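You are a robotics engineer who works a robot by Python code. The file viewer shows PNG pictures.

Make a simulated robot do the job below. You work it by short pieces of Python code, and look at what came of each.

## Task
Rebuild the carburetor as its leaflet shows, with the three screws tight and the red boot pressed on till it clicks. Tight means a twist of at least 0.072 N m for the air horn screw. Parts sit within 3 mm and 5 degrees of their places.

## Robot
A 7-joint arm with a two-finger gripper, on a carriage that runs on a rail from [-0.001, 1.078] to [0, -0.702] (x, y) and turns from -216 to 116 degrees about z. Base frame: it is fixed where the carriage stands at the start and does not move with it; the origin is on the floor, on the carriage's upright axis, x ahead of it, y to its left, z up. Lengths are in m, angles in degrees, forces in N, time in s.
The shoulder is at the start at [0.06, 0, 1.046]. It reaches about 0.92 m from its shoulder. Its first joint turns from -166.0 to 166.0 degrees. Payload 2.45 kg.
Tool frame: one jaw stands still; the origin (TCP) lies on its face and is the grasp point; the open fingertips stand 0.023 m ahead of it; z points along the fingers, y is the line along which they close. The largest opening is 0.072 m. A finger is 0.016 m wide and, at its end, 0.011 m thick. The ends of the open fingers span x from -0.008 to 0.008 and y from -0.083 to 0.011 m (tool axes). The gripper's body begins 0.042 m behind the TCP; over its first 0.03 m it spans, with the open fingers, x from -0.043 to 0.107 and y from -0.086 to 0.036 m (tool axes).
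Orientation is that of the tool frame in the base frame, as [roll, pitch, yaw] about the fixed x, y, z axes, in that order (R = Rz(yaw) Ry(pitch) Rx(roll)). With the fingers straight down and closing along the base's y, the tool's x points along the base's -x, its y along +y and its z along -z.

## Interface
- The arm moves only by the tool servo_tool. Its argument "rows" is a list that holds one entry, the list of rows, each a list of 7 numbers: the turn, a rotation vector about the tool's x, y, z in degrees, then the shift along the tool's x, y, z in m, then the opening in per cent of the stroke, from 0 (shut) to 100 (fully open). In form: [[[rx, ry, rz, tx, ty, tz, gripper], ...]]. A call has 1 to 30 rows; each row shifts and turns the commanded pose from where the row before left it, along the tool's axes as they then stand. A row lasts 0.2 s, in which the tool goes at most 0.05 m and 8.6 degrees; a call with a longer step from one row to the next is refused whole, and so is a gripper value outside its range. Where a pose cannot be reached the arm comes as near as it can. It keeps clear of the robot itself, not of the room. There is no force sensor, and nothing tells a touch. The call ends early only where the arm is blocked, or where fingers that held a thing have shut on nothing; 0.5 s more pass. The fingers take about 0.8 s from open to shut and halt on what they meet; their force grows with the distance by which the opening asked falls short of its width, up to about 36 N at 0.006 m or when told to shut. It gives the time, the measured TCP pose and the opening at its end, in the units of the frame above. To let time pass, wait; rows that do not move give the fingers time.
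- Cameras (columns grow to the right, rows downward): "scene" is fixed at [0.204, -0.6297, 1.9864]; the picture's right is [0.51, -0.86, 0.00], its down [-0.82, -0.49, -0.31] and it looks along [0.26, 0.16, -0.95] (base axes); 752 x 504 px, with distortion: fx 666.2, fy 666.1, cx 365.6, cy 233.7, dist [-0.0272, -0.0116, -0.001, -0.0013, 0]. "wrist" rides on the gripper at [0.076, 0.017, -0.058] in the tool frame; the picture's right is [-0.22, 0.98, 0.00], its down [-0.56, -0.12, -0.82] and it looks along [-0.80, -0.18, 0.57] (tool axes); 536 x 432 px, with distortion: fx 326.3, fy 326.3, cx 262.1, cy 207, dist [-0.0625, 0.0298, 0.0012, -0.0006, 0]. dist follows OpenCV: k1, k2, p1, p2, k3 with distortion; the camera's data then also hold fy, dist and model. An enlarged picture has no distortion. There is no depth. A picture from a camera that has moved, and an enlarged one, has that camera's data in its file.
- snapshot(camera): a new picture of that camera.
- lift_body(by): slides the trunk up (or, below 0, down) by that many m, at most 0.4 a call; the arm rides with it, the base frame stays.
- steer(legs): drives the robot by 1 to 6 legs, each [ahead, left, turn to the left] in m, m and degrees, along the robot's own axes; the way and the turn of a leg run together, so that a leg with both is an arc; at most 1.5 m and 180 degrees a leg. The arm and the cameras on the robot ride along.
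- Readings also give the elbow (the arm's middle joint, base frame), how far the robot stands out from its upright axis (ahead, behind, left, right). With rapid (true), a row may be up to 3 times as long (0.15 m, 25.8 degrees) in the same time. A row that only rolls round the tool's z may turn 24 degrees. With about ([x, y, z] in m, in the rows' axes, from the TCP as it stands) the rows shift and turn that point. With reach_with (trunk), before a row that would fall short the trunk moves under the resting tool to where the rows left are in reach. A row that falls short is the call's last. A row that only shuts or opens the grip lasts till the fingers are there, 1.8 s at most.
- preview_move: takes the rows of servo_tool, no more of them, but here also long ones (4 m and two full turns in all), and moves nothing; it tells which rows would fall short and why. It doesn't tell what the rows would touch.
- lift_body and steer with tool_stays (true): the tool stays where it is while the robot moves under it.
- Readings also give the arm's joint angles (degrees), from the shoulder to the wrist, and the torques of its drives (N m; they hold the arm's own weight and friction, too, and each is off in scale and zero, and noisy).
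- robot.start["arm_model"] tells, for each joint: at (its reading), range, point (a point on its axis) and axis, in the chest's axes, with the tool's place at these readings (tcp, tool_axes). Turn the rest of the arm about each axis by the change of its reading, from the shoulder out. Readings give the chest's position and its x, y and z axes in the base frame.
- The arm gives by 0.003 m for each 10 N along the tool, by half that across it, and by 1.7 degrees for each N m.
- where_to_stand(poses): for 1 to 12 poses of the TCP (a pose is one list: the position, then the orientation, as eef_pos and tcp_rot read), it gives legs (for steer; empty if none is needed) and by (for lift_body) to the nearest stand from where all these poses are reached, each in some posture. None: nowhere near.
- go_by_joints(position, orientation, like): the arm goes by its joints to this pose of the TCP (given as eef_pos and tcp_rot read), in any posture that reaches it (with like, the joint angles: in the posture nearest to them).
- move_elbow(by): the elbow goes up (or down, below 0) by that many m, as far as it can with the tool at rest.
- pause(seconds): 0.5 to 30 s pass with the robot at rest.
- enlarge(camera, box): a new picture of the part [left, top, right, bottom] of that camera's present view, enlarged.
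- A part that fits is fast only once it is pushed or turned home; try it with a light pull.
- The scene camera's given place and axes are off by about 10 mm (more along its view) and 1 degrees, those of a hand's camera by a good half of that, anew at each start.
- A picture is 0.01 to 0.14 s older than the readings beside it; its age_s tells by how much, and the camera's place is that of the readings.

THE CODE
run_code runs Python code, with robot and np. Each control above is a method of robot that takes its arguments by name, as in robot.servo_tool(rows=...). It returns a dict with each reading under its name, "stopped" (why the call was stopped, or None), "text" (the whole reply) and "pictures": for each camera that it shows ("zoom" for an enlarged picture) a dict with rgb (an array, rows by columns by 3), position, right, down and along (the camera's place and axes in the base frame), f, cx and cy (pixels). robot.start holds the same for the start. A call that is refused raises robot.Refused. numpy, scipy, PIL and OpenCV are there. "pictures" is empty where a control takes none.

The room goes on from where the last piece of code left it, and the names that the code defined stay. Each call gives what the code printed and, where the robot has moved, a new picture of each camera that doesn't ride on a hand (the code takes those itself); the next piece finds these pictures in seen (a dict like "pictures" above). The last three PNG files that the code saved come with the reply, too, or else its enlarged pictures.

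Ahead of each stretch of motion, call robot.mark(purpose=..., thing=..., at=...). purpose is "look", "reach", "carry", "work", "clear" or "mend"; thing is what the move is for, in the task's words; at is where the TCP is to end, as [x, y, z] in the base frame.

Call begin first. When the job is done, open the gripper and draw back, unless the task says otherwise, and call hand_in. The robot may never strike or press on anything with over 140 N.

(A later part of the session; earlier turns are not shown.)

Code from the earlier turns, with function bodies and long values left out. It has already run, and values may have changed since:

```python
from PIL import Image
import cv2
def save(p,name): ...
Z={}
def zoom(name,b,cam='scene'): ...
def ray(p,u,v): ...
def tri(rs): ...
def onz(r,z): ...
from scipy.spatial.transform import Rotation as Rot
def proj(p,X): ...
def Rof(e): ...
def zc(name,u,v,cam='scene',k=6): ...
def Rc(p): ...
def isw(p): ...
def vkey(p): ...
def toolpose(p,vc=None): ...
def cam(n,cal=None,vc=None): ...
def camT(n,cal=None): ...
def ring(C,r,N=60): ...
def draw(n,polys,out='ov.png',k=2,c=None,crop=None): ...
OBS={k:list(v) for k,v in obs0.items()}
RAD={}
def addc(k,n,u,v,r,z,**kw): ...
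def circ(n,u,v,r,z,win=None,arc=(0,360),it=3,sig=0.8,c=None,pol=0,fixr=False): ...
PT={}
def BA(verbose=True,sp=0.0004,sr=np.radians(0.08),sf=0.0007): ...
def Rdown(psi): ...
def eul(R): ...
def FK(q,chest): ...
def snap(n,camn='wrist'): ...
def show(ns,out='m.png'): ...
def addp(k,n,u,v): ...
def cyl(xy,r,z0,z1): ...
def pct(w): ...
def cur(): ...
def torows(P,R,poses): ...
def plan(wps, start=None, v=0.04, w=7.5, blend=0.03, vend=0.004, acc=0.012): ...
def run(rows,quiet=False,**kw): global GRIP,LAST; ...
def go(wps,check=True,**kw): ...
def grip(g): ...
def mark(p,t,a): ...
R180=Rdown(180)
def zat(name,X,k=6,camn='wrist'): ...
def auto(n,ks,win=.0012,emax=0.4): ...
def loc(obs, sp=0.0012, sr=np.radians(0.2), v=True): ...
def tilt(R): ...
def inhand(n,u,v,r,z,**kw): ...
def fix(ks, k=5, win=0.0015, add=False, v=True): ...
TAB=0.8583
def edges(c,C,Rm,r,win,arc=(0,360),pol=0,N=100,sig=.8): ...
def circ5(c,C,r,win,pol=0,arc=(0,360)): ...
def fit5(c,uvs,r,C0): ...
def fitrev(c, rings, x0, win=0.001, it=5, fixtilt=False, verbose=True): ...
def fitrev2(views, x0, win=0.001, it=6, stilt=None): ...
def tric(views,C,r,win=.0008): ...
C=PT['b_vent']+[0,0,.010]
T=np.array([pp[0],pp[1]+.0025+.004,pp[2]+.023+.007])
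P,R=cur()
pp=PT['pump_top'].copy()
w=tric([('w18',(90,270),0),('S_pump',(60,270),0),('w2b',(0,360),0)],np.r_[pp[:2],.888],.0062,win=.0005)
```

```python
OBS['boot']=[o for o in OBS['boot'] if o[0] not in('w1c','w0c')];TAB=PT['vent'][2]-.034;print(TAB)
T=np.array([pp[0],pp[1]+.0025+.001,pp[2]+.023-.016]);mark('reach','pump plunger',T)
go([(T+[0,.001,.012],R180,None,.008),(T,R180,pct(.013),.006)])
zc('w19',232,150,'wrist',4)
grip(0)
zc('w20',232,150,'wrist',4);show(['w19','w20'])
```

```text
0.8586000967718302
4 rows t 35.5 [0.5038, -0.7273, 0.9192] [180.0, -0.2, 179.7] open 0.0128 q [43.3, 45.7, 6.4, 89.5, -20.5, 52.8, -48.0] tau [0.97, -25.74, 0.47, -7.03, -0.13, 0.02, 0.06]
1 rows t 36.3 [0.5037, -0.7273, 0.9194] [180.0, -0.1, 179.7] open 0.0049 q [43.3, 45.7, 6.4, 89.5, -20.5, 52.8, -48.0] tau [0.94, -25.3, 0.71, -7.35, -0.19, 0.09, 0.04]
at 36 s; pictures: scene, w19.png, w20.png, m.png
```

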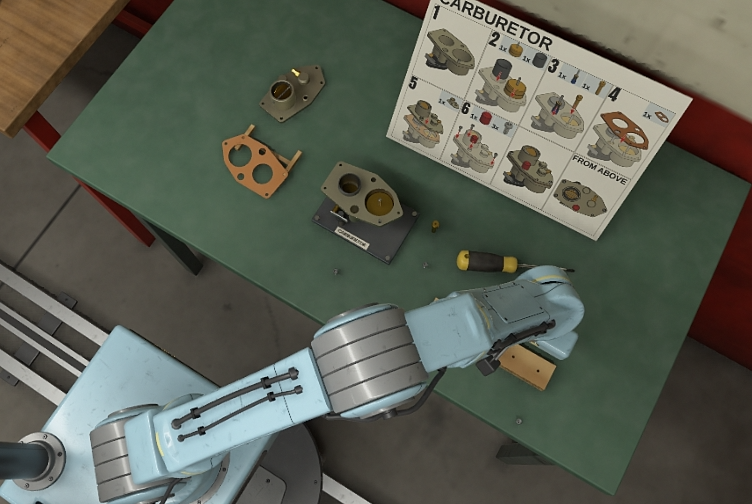

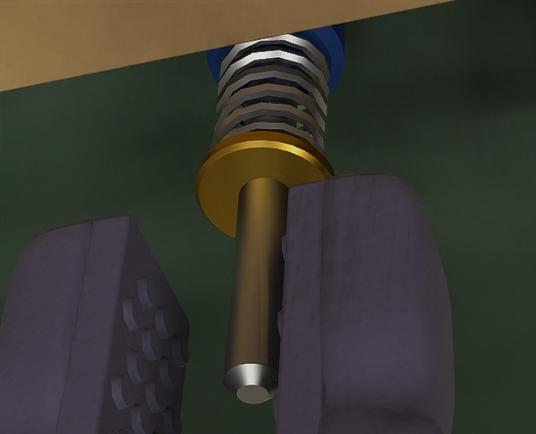

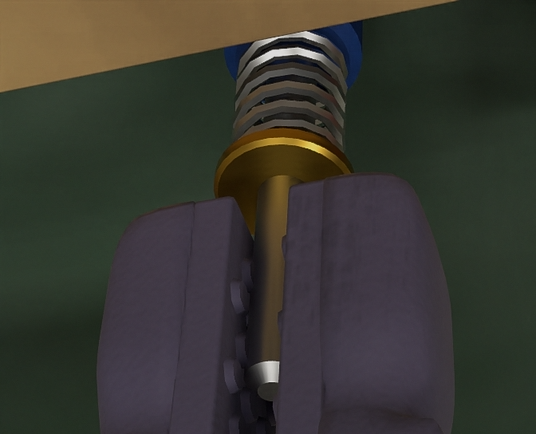

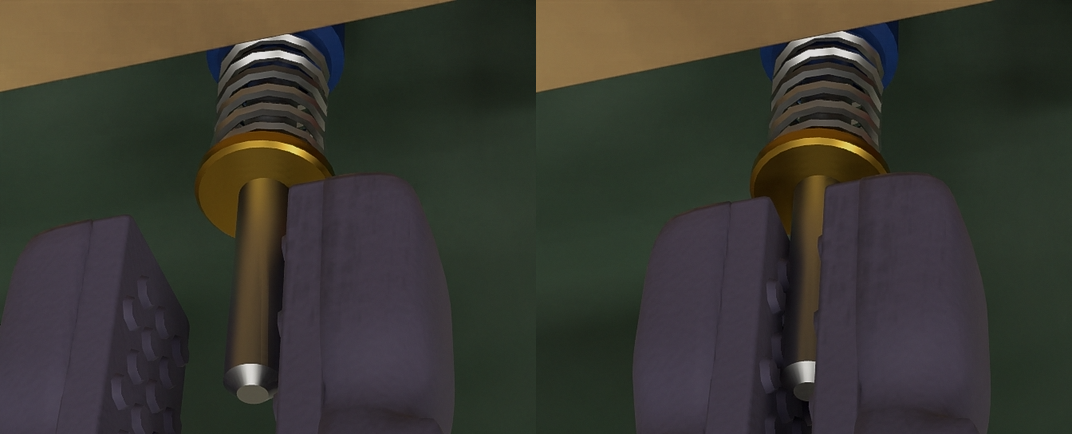

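```python
print(onz(ray(camT('w19'),252,394),.007),onz(ray(camT('w20'),273,392),.007))
X=np.array([0,-.0028,.007]);DECK=PT['b_pump'][2];P,R=cur()
T=np.r_[PT['b_pump'][:2],DECK+.0535+.005]-R180@X;mark('carry','pump plunger',T-[0,0,.036])
go([(P+[0.002,0.002,.07],R180,None),(T+[-.012,-.12,.025],R180,None),(T+[0,0,.02],R180,None),(T,R180,None)],blend=.05,v=.035,acc=.01)
P,R=fix(['b_h1','b_h2','b_h3'],add=True);print(P,tilt(R))
snap('W21');zc('w21',235,120,'wrist',2.6);zc('s21',362,193);
```

```text
[ 0.0004 -0.0041  0.007 ] [ 0.0002 -0.0023  0.007 ]
15 rows t 39.8 [0.5326, -0.4079, 1.0325] [179.8, 0.4, 179.7] open 0.0049 q [12.7, 25.0, 10.0, 106.5, -20.4, 56.7, -15.2] tau [1.15, -19.69, 0.61, -7.32, -0.17, 0.15, 0.05]
b_h1 r 0.00228 e 0.11 [0.25 0.1  0.  ] 
b_h2 r 0.00226 e 0.12 [0.23 0.01 0.  ] 
b_h3 r 0.00226 e 0.10 [ 0.25 -0.29  0.  ] 
loc [ 0.2233  0.0123 -0.7706] [ 0.0687  0.0028 -0.0266] res 0.12
[ 0.534  -0.4065  1.0326] [  0.3772   0.184  179.9374]
at 40 s; pictures: scene, W21.png, w21.png, s21.png
```

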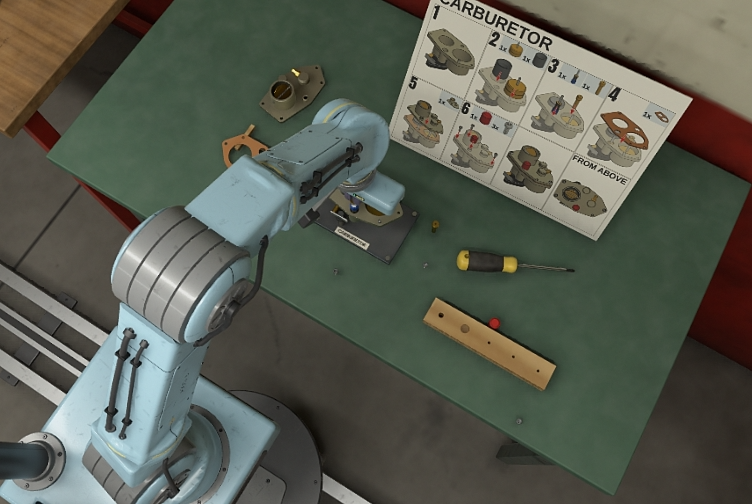

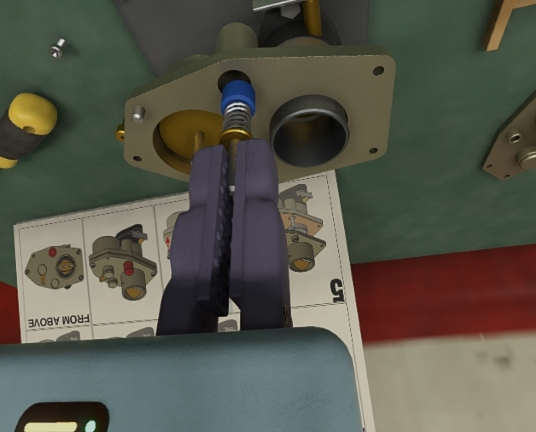

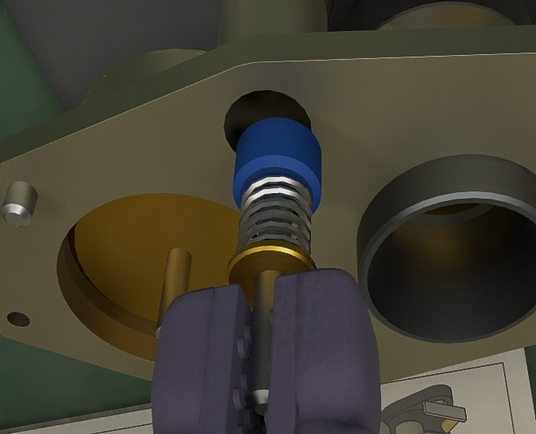

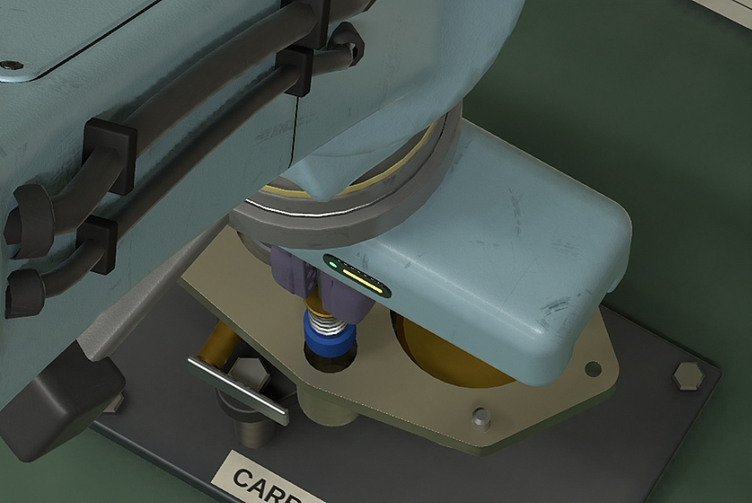

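```python
def chan(n,w,out):
    Z[out]=dict(Z[n]);g=np.clip(128+Z[n]['rgb'].astype(float)@np.array(w),0,255).astype(np.uint8);Z[out]['rgb']=np.stack([g]*3,-1)
zat('w21b',PT['b_pump']+[0,0,.008],6)
chan('w21b',[-1,0,1],'tw');chan('s21',[-1,0,1],'ts')
C=P+R@[0.0002,-.0023,.0595];print(C)
print(circ('tw',*proj(cam('tw'),C)[0],.0069,C[2],win=.001,arc=(110,270),pol=-1))
foot=tric([('tw',(110,270),-1),('ts',(135,290),-1)],C,.0069)
print(PT['b_pump'],R.T@(foot-P))
draw('w21b',[ring(foot,.0069),ring(PT['b_pump'],.0072)],'a.png');draw('s21',[ring(foot,.0069),ring(PT['b_pump'],.0072)],'b.png',k=6,crop=(270,280,390,390))
```

```text
[ 0.5342 -0.4086  0.9731]
(array([300.1786, 205.4242]), np.float64(0.006994559193675438), np.float64(0.14137183051696922), array([ 0.5341, -0.4086,  0.9731]))
   tw e 0.33
   ts e 0.07
[ 0.5344 -0.4088  0.9723] [0.02 0.02]
[ 0.5321 -0.4102  0.9685] [-0.0001 -0.0025  0.0603]
at 40 s; pictures: w21b.png, a.png, b.png
```

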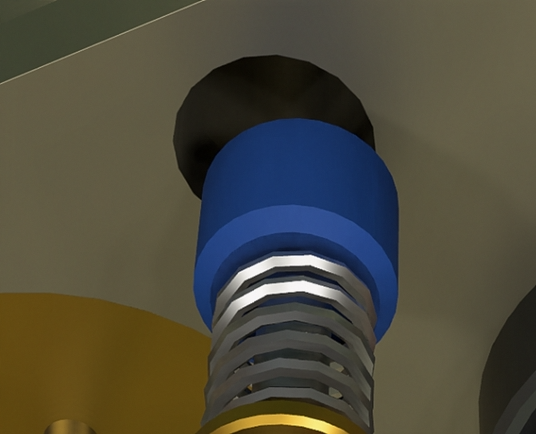

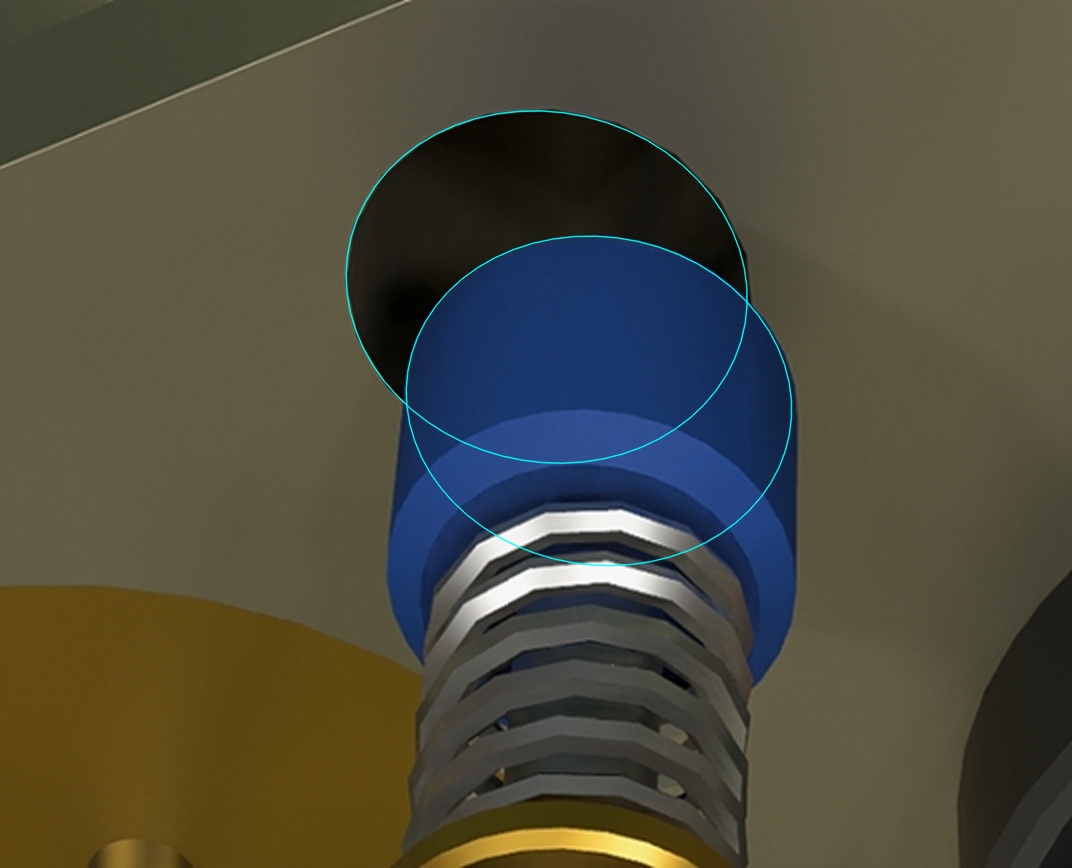

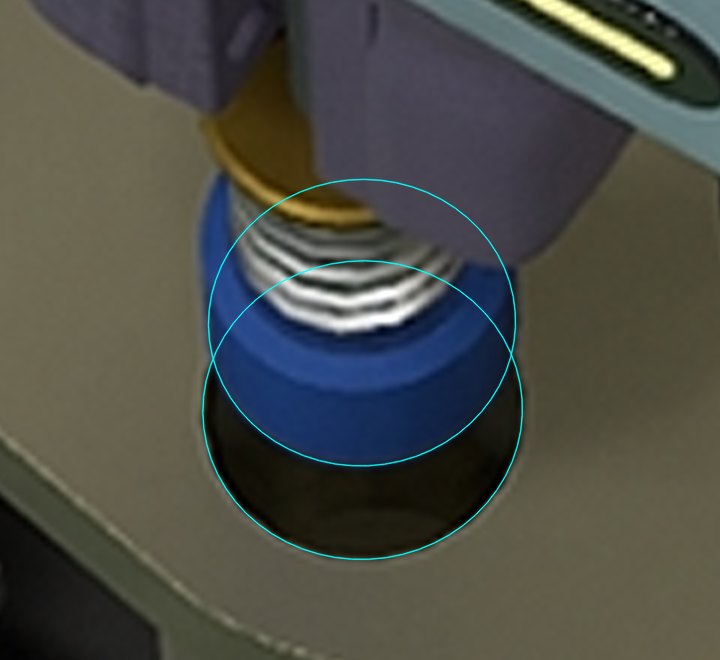

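```python
P,R=cur();Xf=R.T@(foot-P);W=PT['b_pump']
A=np.r_[W[:2],foot[2]-.001]-R180@Xf;T=A.copy();T[2]=DECK-.0005+.030;mark('carry','pump plunger',T)
go([(A,R180,None,.003),(A-[0,0,.007],None,None,.003),(T,None,None,.007)],vend=.002,blend=.001)
P,R=fix(['b_h1','b_h2','b_h3'],add=True);print(P,T,tilt(R))
zc('w22',232,150,'wrist',4);
```

```text
8 rows t 41.7 [0.5299, -0.4088, 0.9995] [-180.0, 0.0, 179.8] open 0.0049 q [13.6, 27.8, 11.1, 108.9, -20.9, 51.3, -11.7] tau [1.12, -20.15, 0.79, -6.69, -0.13, 0.16, 0.02]
b_h1 r 0.00227 e 0.16 [-0.93 -1.17  0.  ] 
b_h2 r 0.00228 e 0.18 [0.64 0.   0.  ] 
b_h3 r 0.00226 e 0.15 [ 0.03 -0.49  0.  ] 
loc [ 1.5051  1.3557 -0.5832] [ 0.0141 -0.0102  0.0148] res 0.19
[ 0.532  -0.408   0.9996] [ 0.532  -0.4077  0.998 ] [ -0.0908   0.0733 179.9759]
at 42 s; pictures: scene, w22.png
```

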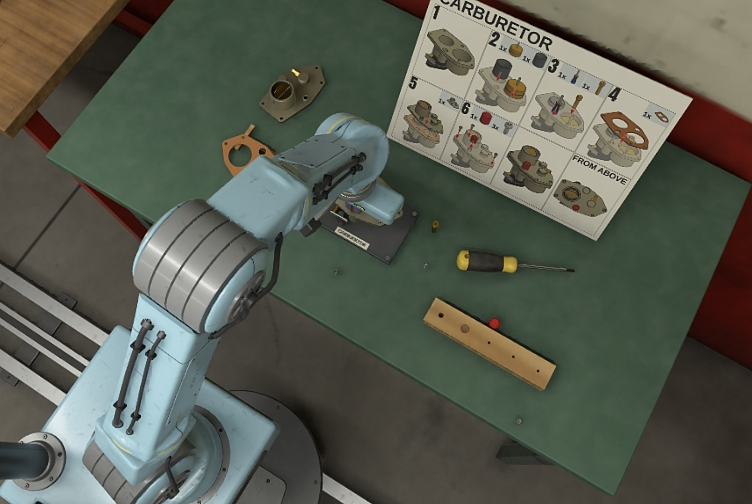

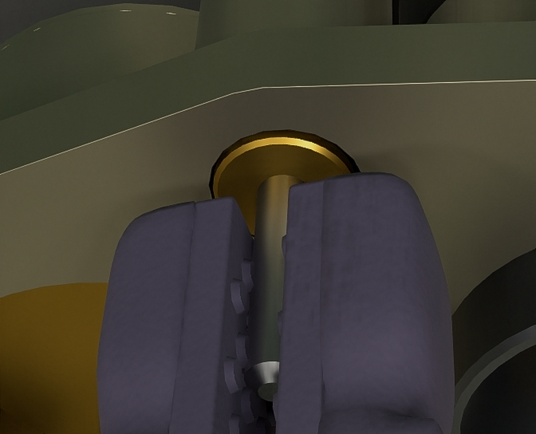

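```python
P,R=cur();mark('clear','pump plunger',P+[0,.001,.03])
grip(pct(.013))
zc('w23',232,150,'wrist',4)
P,R=fix(['b_h1','b_h2','b_h3'],v=False)
tb=PT['tube'].copy();T=np.array([tb[0],tb[1]+.006+.004,tb[2]+.023+.007]);print(T)
zc('s23',400,215,k=4);
```

```text
1 rows t 42.2 [0.5299, -0.4086, 0.9995] [-180.0, 0.0, 179.8] open 0.0131 q [13.5, 27.8, 11.0, 108.9, -20.9, 51.3, -11.7] tau [0.82, -19.43, 0.57, -7.24, -0.2, 0.18, 0.04]
loc [ 1.4878  1.3939 -0.5653] [ 0.005  -0.0132  0.0148] res 0.23
[ 0.6035 -0.5178  0.9264]
at 42 s; pictures: scene, w23.png, s23.png
```

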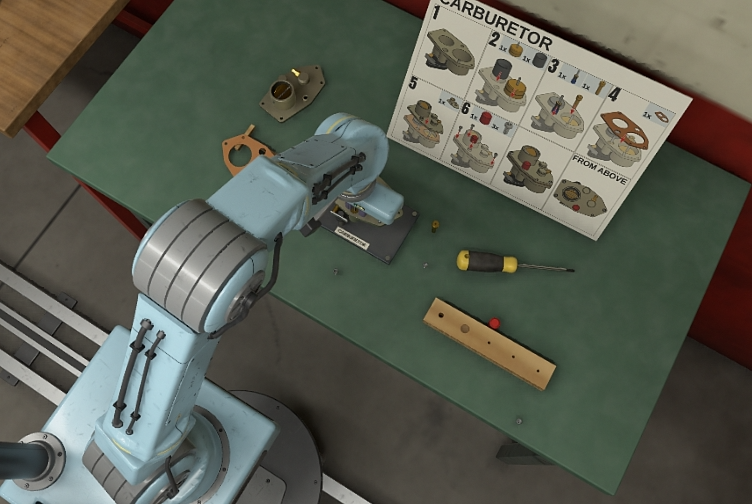

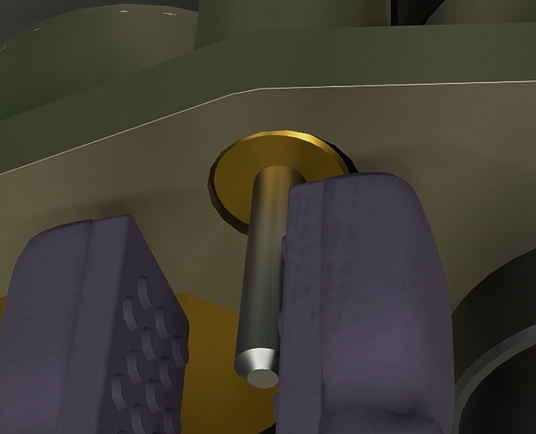

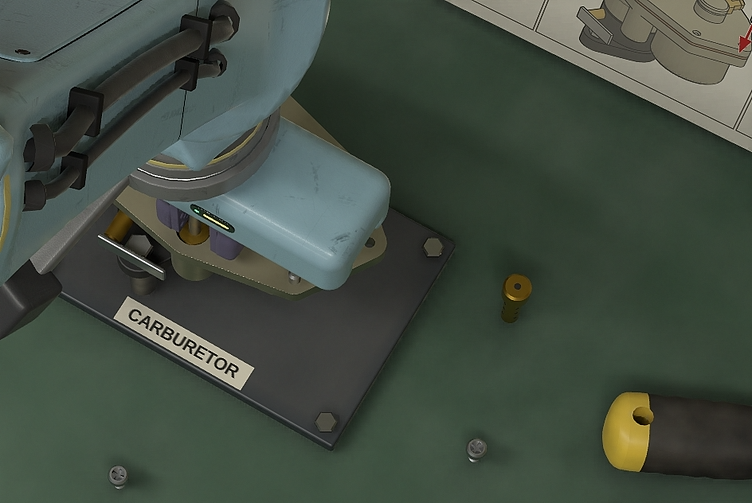

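```python
R215=Rdown(215);T=tb-R215@[0,-.0062-.003,.023+.007];mark('reach','brass tube',T-[0,0,.018])
go([(P+[0,.0015,.034],R180,None),([T[0],T[1]-.012,1.028],R215,pct(.024)),(T+[0,0,.03],R215,None),(T,R215,None)],blend=.03)
snap('W24');zat('w24',tb-[0,0,.015],4);print(cur())
```

```text
11 rows t 44.8 [0.5964, -0.5224, 0.9259] [179.9, -0.2, -145.4] open 0.024 q [26.0, 44.5, 15.2, 92.5, -29.1, 52.8, -52.8] tau [0.34, -23.98, 1.56, -6.58, -0.12, 0.0, 0.08]
(array([ 0.597 , -0.5208,  0.9245]), array([[-0.8218, -0.5697, -0.0053],
       [-0.5697,  0.8218, -0.0003],
       [ 0.0045,  0.0028, -1.    ]]))
at 45 s; pictures: scene, W24.png, w24.png
```

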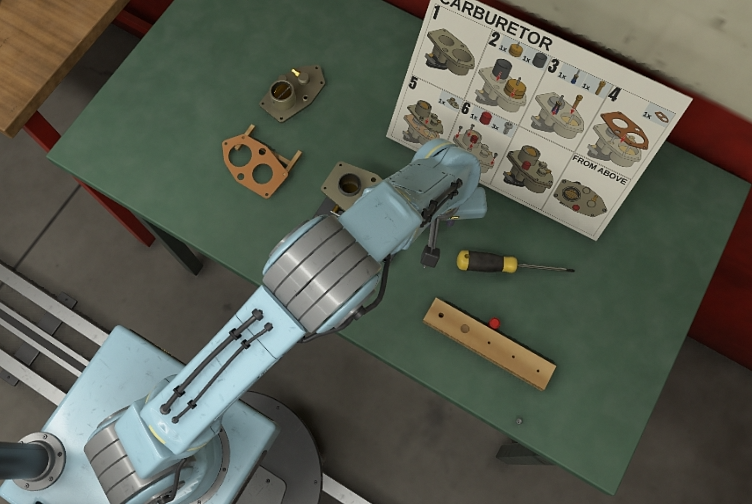

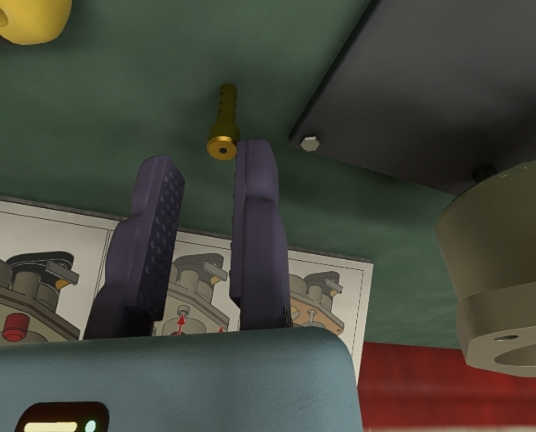

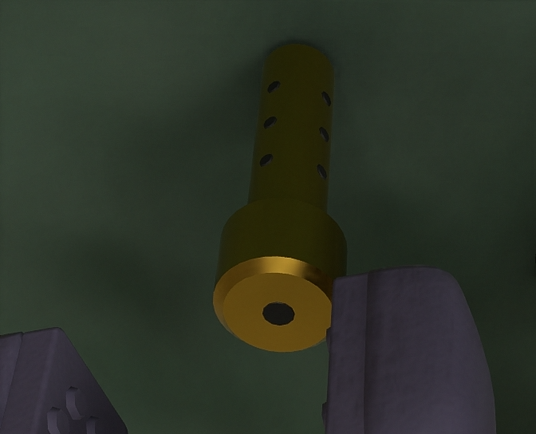

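```python
addc('tube','w24',278,313,.0015,tb[2],win=.0004);addc('tube','w5a',50,136,.0015,tb[2],win=.0005);addc('tube','S_tube',438,136,.0015,tb[2],win=.0006)
zc('w24b',310,143,'wrist',6);zc('w24c',500,335,'wrist',6)
addc('b_h3','w24c',*proj(cam('w24c'),onz(ray(cam('W24'),507.5,337.5),DECK))[0],.0022,DECK,win=.001)
BA(False,sp=.0012,sr=np.radians(.2));P,R=cur();tb=PT['tube'].copy();print(tb,P,R.T@(tb-P));TAB=PT['vent'][2]-.034;DECK=PT['b_h1'][2]
draw('w24',[ring([tb[0],tb[1],z],r) for z,r in [(tb[2]-.001,.0061),(tb[2]-.010,.0061),(TAB+.0005,.004)]],'a.png')
show(['w24b','w24c'])
```

```text
tube w24 [278.1 313.4] r 0.00148 e 0.11 [ 0.6011 -0.5267  0.8964]
tube w5a [ 49.7 136. ] r 0.00146 e 0.06 [ 0.6034 -0.5279  0.8964]
tube S_tube [438.  136.3] r 0.00148 e 0.04 [ 0.6034 -0.5277  0.8964]
b_h3 w24c [356.7 235.1] r 0.00205 e 0.88 [ 0.5585 -0.4784  0.9685]
cost 54.080204606836666 n 203
  finger 0.000910555716382416
  finger 0.00040176311893165166
  finger 0.0007923795142940001
  finger 0.0005021199317674607
  finger 0.0008918061757826115
s [ 10.7604  -0.3655 -15.1343] [ 0.8638 -0.6165  0.0796] +- [2.8082 1.9006 1.7829] [0.0968 0.1459 0.0992]
w [ 5.0993  8.6231 -0.2848] [-0.4084 -0.0053  0.1434] +- [0.8944 0.7404 0.9462] [0.0863 0.1091 0.1173]
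[ 0.6027 -0.5275  0.8968] [ 0.598  -0.5218  0.9256] [-0.0008 -0.0074  0.0288]
at 45 s; pictures: w24c.png, a.png, m.png
```

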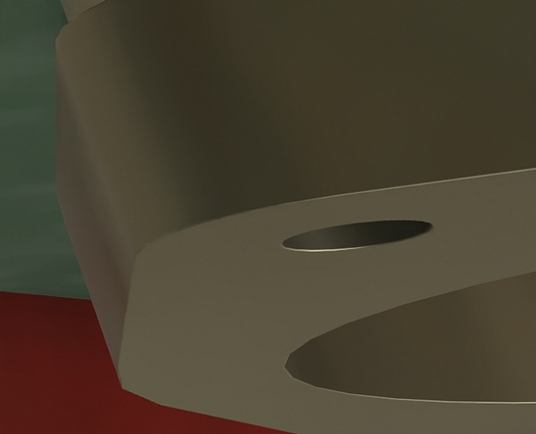

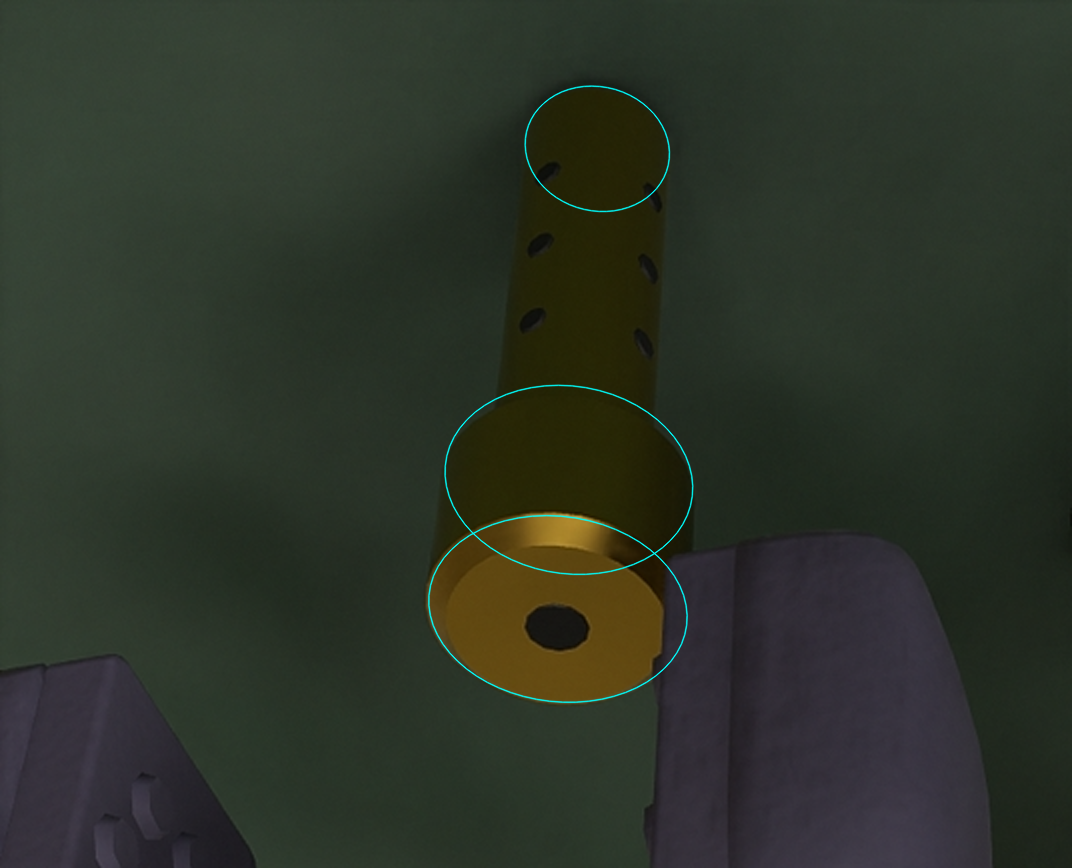

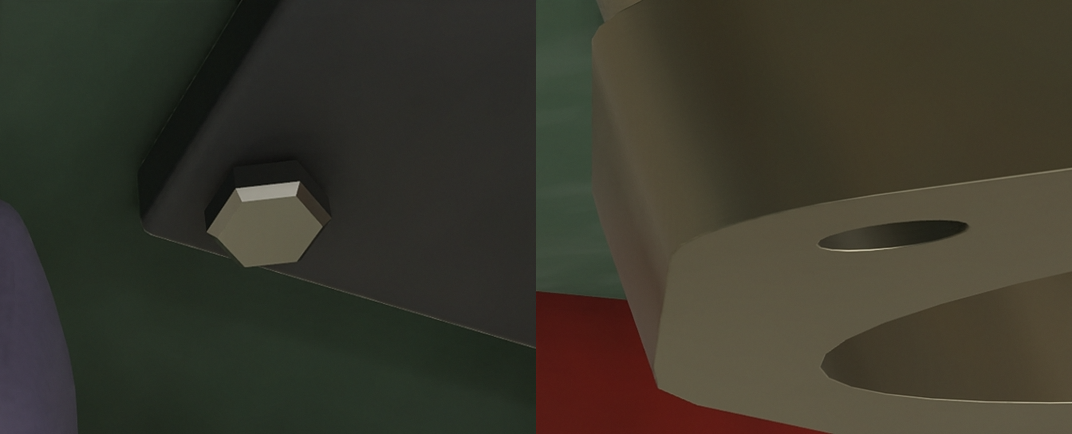

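```python
addp('bolt3','w24b',268.5,231.5)
T=tb-R215@[0,-.0061-.0006,.023-.0115];mark('reach','brass tube',T)
go([(T+R215@[0,.0008,-.009],R215,None,.008),(T,R215,pct(.019),.006)])
zc('w25',232,140,'wrist',3.5)
grip(pct(.008))
zc('w26',232,140,'wrist',3.5);show(['w25','w26'])
```

```text
3 rows t 45.9 [0.5973, -0.5215, 0.9096] [-179.8, 0.0, -145.0] open 0.0191 q [25.8, 45.9, 14.9, 93.1, -29.0, 50.0, -51.7] tau [0.44, -24.55, 1.58, -7.08, -0.22, 0.06, 0.07]
1 rows t 46.6 [0.5974, -0.5216, 0.9096] [-179.8, 0.0, -145.0] open 0.0114 q [25.7, 45.9, 14.9, 93.1, -29.0, 50.0, -51.7] tau [0.91, -24.85, 1.76, -6.69, -0.16, 0.12, 0.04]
at 47 s; pictures: scene, w25.png, w26.png, m.png
```

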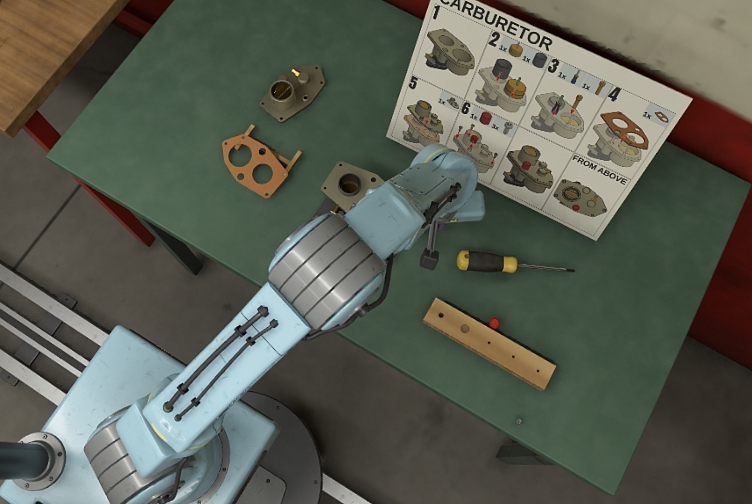

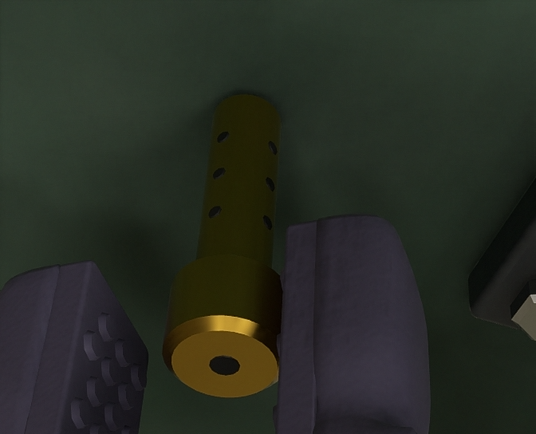

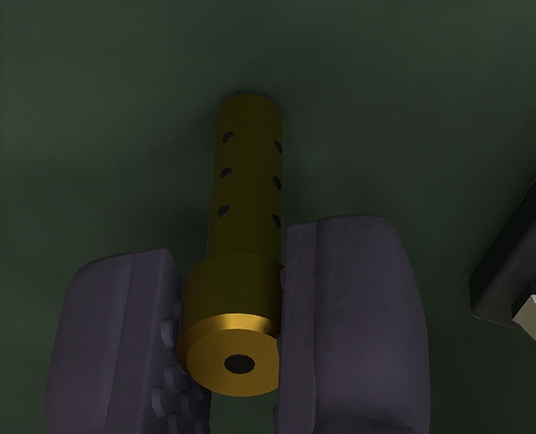

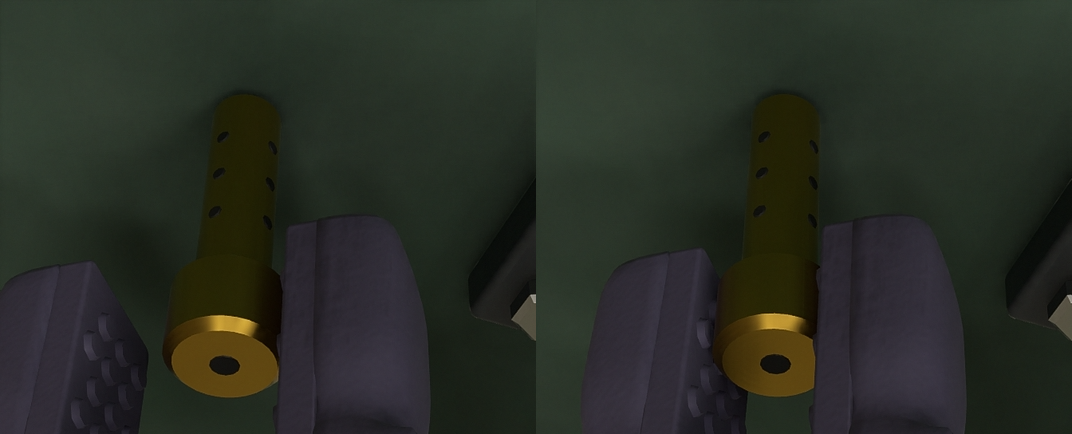

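```python
P,R=cur();print(onz(ray(camT('w25'),224,365),.0125),onz(ray(camT('w26'),239,364),.0125))
X=np.array([0,-.0062,.0125+.038]);T=np.r_[PT['b_tube'][:2],DECK+.005]-R180@X;mark('carry','brass tube',T-[0,0,.03])
go([(P+[0,0,.01],None,None,.005),([P[0]+.006,P[1],T[2]+.005],Rdown(205),None),(T+[.004,-.04,.025],Rdown(185),None),(T+[0,0,.016],R180,None),(T,R180,None)],blend=.04,v=.03,acc=.008)
P,R=fix(['b_h2','b_h3'],add=True);print(P,tilt(R))
snap('W27');zc('w27',232,120,'wrist',3);zc('s27',362,193);
```

```text
[ 0.0006 -0.0074  0.0125] [ 0.0004 -0.0059  0.0125]
13 rows t 49.6 [0.589, -0.4031, 1.0243] [179.9, -0.2, -179.9] open 0.0114 q [10.2, 32.5, 8.9, 94.7, -22.8, 62.5, -16.2] tau [1.19, -22.27, 0.74, -7.63, -0.19, 0.13, 0.0]
b_h2 r 0.00228 e 0.11 [-0.63 -0.15  0.  ] 
b_h3 r 0.00228 e 0.11 [-0.34 -1.05  0.  ] REJ
loc [0.4059 0.0655 0.287 ] [ 0.0092 -0.0104 -0.0105] res 0.02
[ 0.59   -0.4032  1.0253] [  -0.1153    0.0075 -179.8549]
at 50 s; pictures: scene, W27.png, w27.png, s27.png
```

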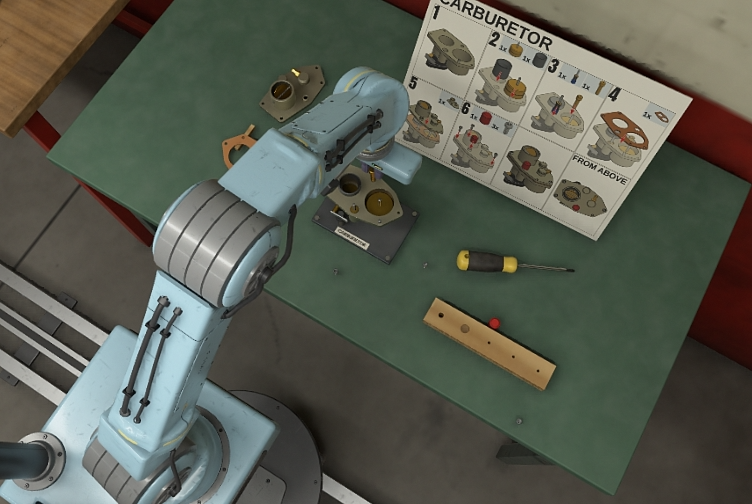

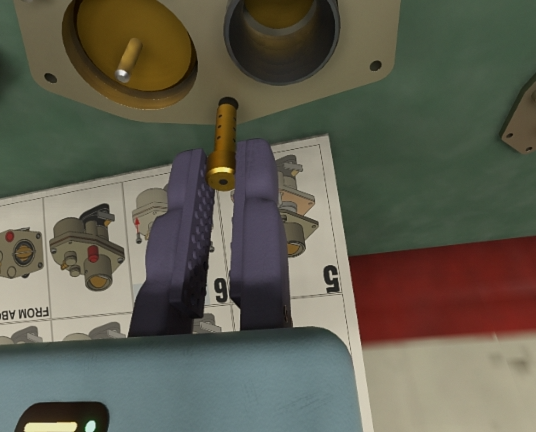

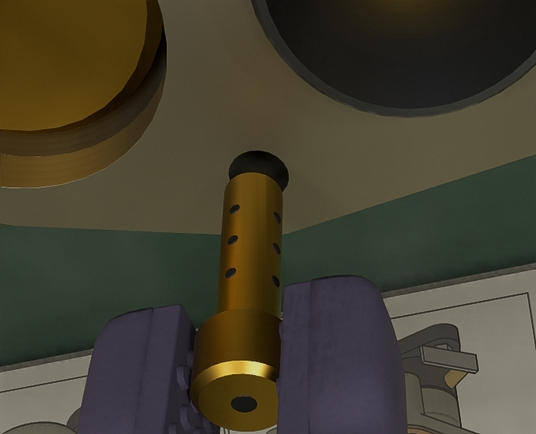

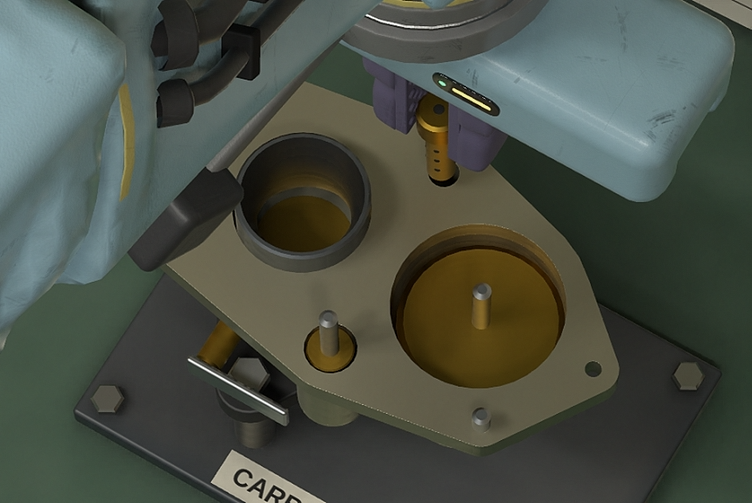

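```python
RAD.update(b_h1=.00226,b_h2=.00226,b_h3=.00226)
P,R=fix(['b_h2','b_h3'],add=True);print(P,tilt(R))
zat('w27b',PT['b_tube']+[0,0,.008],6)
print(circ('w27b',*proj(cam('w27b'),PT['b_tube'])[0],.0042,DECK,win=.0005,arc=(80,250),pol=1,fixr=True),PT['b_tube'])
top,_=tri([ray(cam('w27'),243,404),ray(cam('s27'),438.5,109)]);top=tric([('w27',(0,360),1),('s27',(0,360),1)],top,.0015,win=.0003)
foot=tric([('w27b',(120,240),-1),('s27',(150,280),-1)],top-[0,0,.0375],.004)
print(R.T@(top-P),R.T@(foot-P))
pl=[ring(foot,.004),ring(top,.0015),ring(PT['b_tube'],.0042)]
draw('w27b',pl,'a.png');draw('s27',pl,'b.png',k=6,crop=(390,85,500,200))
```

```text
b_h2 r 0.00228 e 0.11 [-0.01 -0.    0.  ] 
b_h3 r 0.00228 e 0.13 [-0.33 -1.05  0.  ] 
loc [ 1.1069  0.3149 -0.6839] [ 0.0054 -0.0312  0.0447] res 0.07
[ 0.5907 -0.403   1.0243] [  -0.0945    0.0036 -179.7997]
(array([274.0333, 146.5943]), 0.0042, np.float64(0.23421121650344434), array([ 0.5913, -0.4098,  0.9689])) [ 0.5913 -0.4098  0.9689]
   w27 e 0.16
   s27 e 0.08
[ 0.5902 -0.4089  1.012 ] [0.04 0.04]
   w27b e 0.11
   s27 e 0.06
[ 0.5901 -0.4098  0.975 ] [0.04 0.04]
[ 0.0005 -0.0059  0.0124] [ 0.0006 -0.0068  0.0493]
at 50 s; pictures: w27b.png, a.png, b.png
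```

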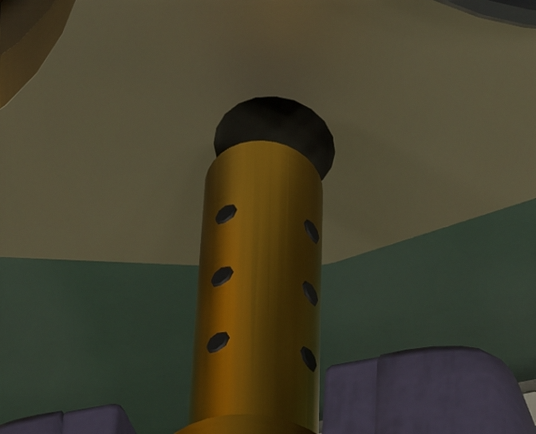

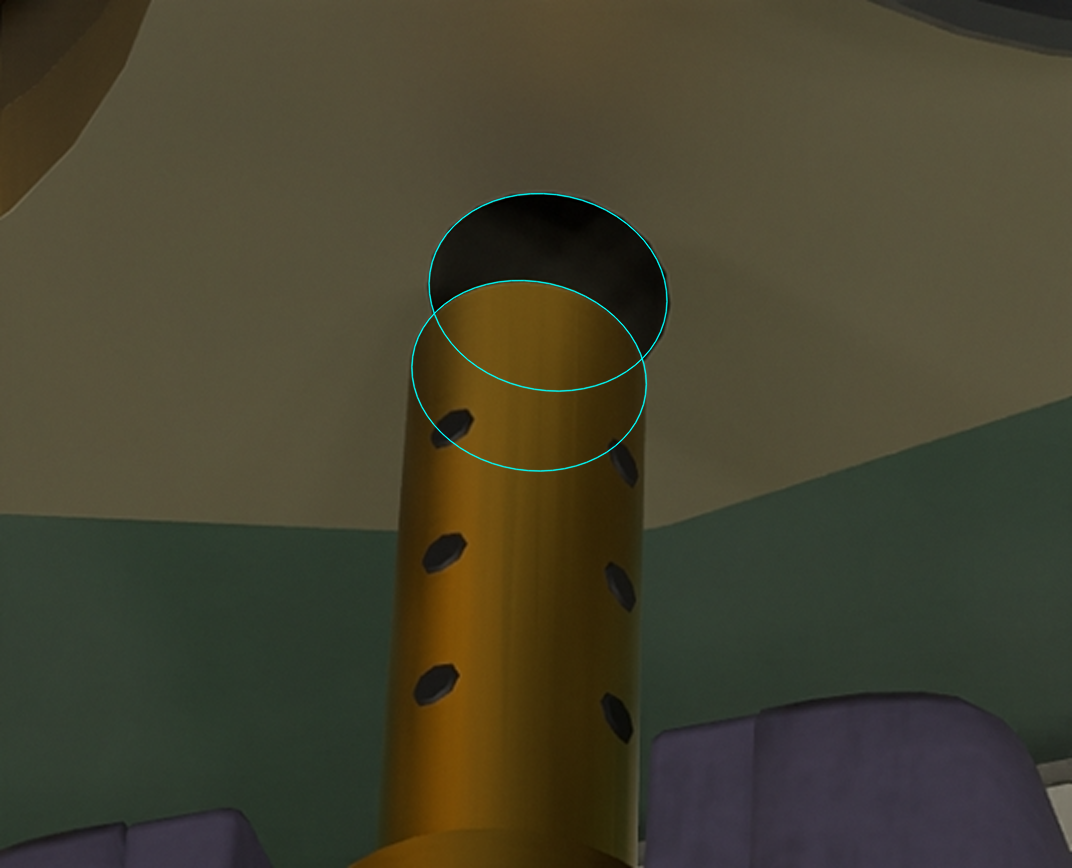

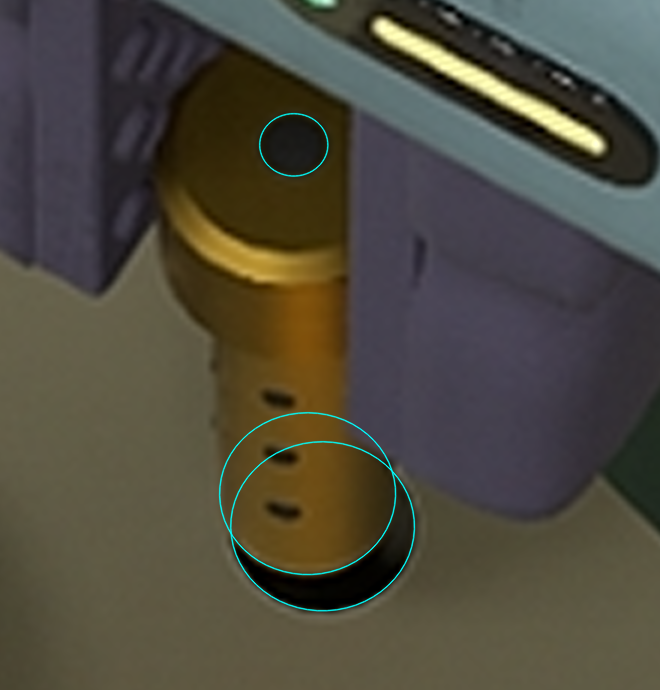

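```python
def upright(R,axis_t):
    a=R@axis_t/np.linalg.norm(axis_t);v=np.cross(a,[0,0,-1.]);s=np.linalg.norm(v)
    return Rot.from_rotvec(v/s*np.arctan2(s,-a[2])).as_matrix()@R
Xf=R.T@(foot-P);Rn=upright(R,R.T@(foot-top))
A=np.r_[PT['b_tube'][:2],foot[2]-.002]-Rn@Xf;T=A.copy();T[2]=DECK+.0248;mark('carry','brass tube',T)
go([(A,Rn,None,.002),(A-[0,0,.008],None,None,.003),(T,None,None,.006)],vend=.002,blend=.001)
P,R=fix(['b_h2','b_h3'],add=True);print(P,T,tilt(R))
zc('w28',232,120,'wrist',3);
```

```text
8 rows t 51.6 [0.5906, -0.4058, 0.9942] [178.5, 0.3, 179.9] open 0.0114 q [12.4, 35.0, 11.2, 96.4, -21.9, 57.3, -14.3] tau [0.71, -22.16, 0.71, -7.37, -0.15, 0.1, 0.05]
b_h2 r 0.00227 e 0.13 [0.17 0.55 0.  ] 
b_h3 r 0.00226 e 0.14 [ 0.02 -0.03  0.  ] 
loc [-0.001  -0.4722 -0.1846] [-0.0054 -0.0015 -0.0046] res 0.02
[ 0.5919 -0.4048  0.9941] [ 0.5919 -0.4042  0.9937] [   0.3591    1.4404 -179.7524]
at 52 s; pictures: scene, w28.png
```

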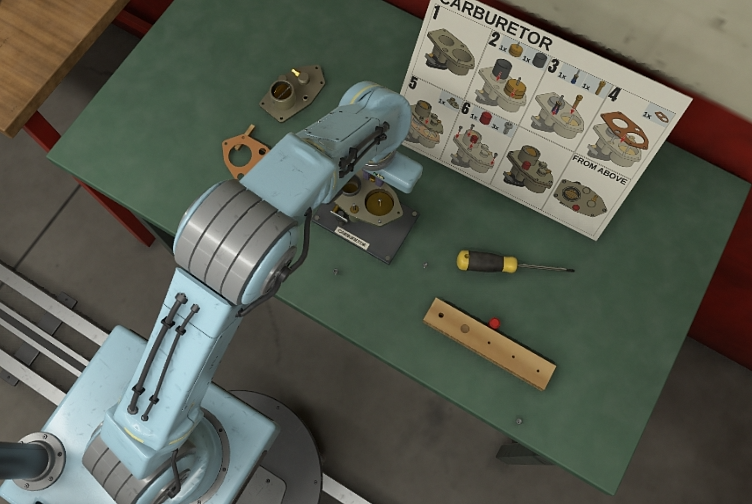

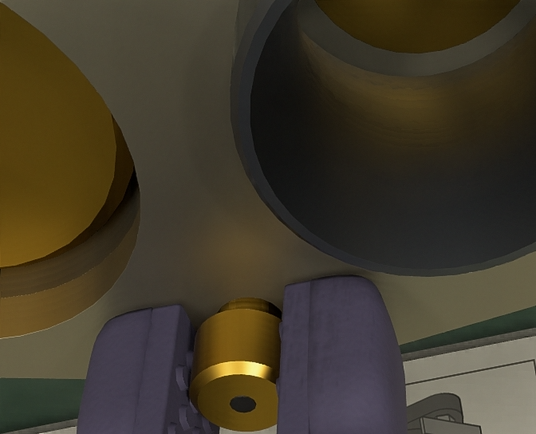

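```python
P,R=cur();mark('clear','brass tube',P+[0,.001,0])
run([[0,0,0,0,.0003,0,pct(.018)],[0,0,0,0,.0009,0,pct(.018)]])
P,R=fix(['b_h2','b_h3'],v=False);zc('w29',232,120,'wrist',3);zc('s29',362,193)
tric([('w29',(0,360),1),('s29',(0,360),1)],PT['b_tube']+[0,0,.0095],.0015,win=.0008)
# body frame: u toward the tip, v toward the tube, w up
def kab(A,B):
    A=np.array(A);B=np.array(B);Rm=Rot.align_vectors(B-B.mean(0),A-A.mean(0))[0].as_matrix();t=B.mean(0)-Rm@A.mean(0);print('rms mm',np.sqrt(((A@Rm.T+t-B)**2).sum(1).mean())*1000);return t,Rm
M={'h1':[-.06,-.024,0],'h2':[-.06,.024,0],'h3':[.064,0,0],'pump':[0,-.03,0],'tube':[0,.03,0],'vent':[-.028,0,0],'bowl':[.028,0,0]}
tB,RB=kab([M[k] for k in M],[PT['b_'+k] for k in M]);print(tB,RB,RB.T@(PT['dowel']-tB))
for k in M: print(k,RB.T@(PT['b_'+k]-tB)*1000)
M['dow']=[.046,-.0285,0];M['tip']=M['h3']
ks=['h1','h2','tip','dow','pump','tube'];tG,RG=kab([M[k] for k in ks],[PT['g_'+k] for k in ks]);print(tG,RG)
def rect(n,t,Rm,ur=(-.08,.08),vr=(-.06,.06),s=.00016,w=0):
    U,Vv=np.meshgrid(np.arange(*ur,s),np.arange(vr[1],vr[0],-s));Pp=np.c_[U.ravel(),Vv.ravel(),0*U.ravel()+w]@Rm.T+t
    uv=proj(cam(n),Pp).reshape(*U.shape,2).astype(np.float32);im=cv2.remap(Z[n]['rgb'],uv[...,0],uv[...,1],cv2.INTER_CUBIC).copy()
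    for a in np.arange(-.1,.101,.01):
        for b in np.arange(-.1,.101,.01):
            cv2.drawMarker(im,(int(round((a-ur[0])/s)),int(round((vr[1]-b)/s))),(255,255,255) if abs(a)+abs(b)>1e-6 else (255,0,0),cv2.MARKER_CROSS,5,1)
    return im
Image.fromarray(rect('S_gask',tG,RG,vr=(-.07,.05))).save('a.png');Image.fromarray(rect('s18b',tB,RB,vr=(-.07,.05))).save('b.png')
```

```text
2 rows t 52.5 [0.5909, -0.4043, 0.9936] [178.5, 0.3, 179.9] open 0.0179 q [12.3, 34.9, 11.2, 96.5, -21.9, 57.3, -14.1] tau [0.59, -22.61, 0.92, -7.13, -0.12, 0.09, 0.08]
loc [0.2814 0.8269 0.1759] [ 0.065  -0.0125 -0.0541] res 0.07
   w29 e 0.12
   s29 e 0.07
[ 0.5914 -0.4102  0.9789] [0.01 0.01]
rms mm 0.4441367027037102
[ 0.562  -0.4099  0.9689] [[ 0.001  1.    -0.   ]
 [-1.     0.001 -0.   ]
 [-0.     0.     1.   ]] [ 0.046  -0.0282  0.0054]
h1 [-59.9912 -23.7433   0.0001]
h2 [-60.0196  24.2293  -0.0015]
h3 [63.9999  0.3962 -0.0018]
pump [  0.0213 -30.6901   0.0003]
tube [-0.0288 29.2966  0.0016]
vent [-27.9812   0.2267   0.0001]
bowl [27.9997  0.2845  0.0012]
rms mm 0.5302288617250689
[ 0.5419 -0.1815  0.8677] [[ 0.1662 -0.968  -0.1881]
 [ 0.9859  0.1665  0.0143]
 [ 0.0174 -0.1878  0.982 ]]
at 53 s; pictures: scene, s29.png, a.png, b.png
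```

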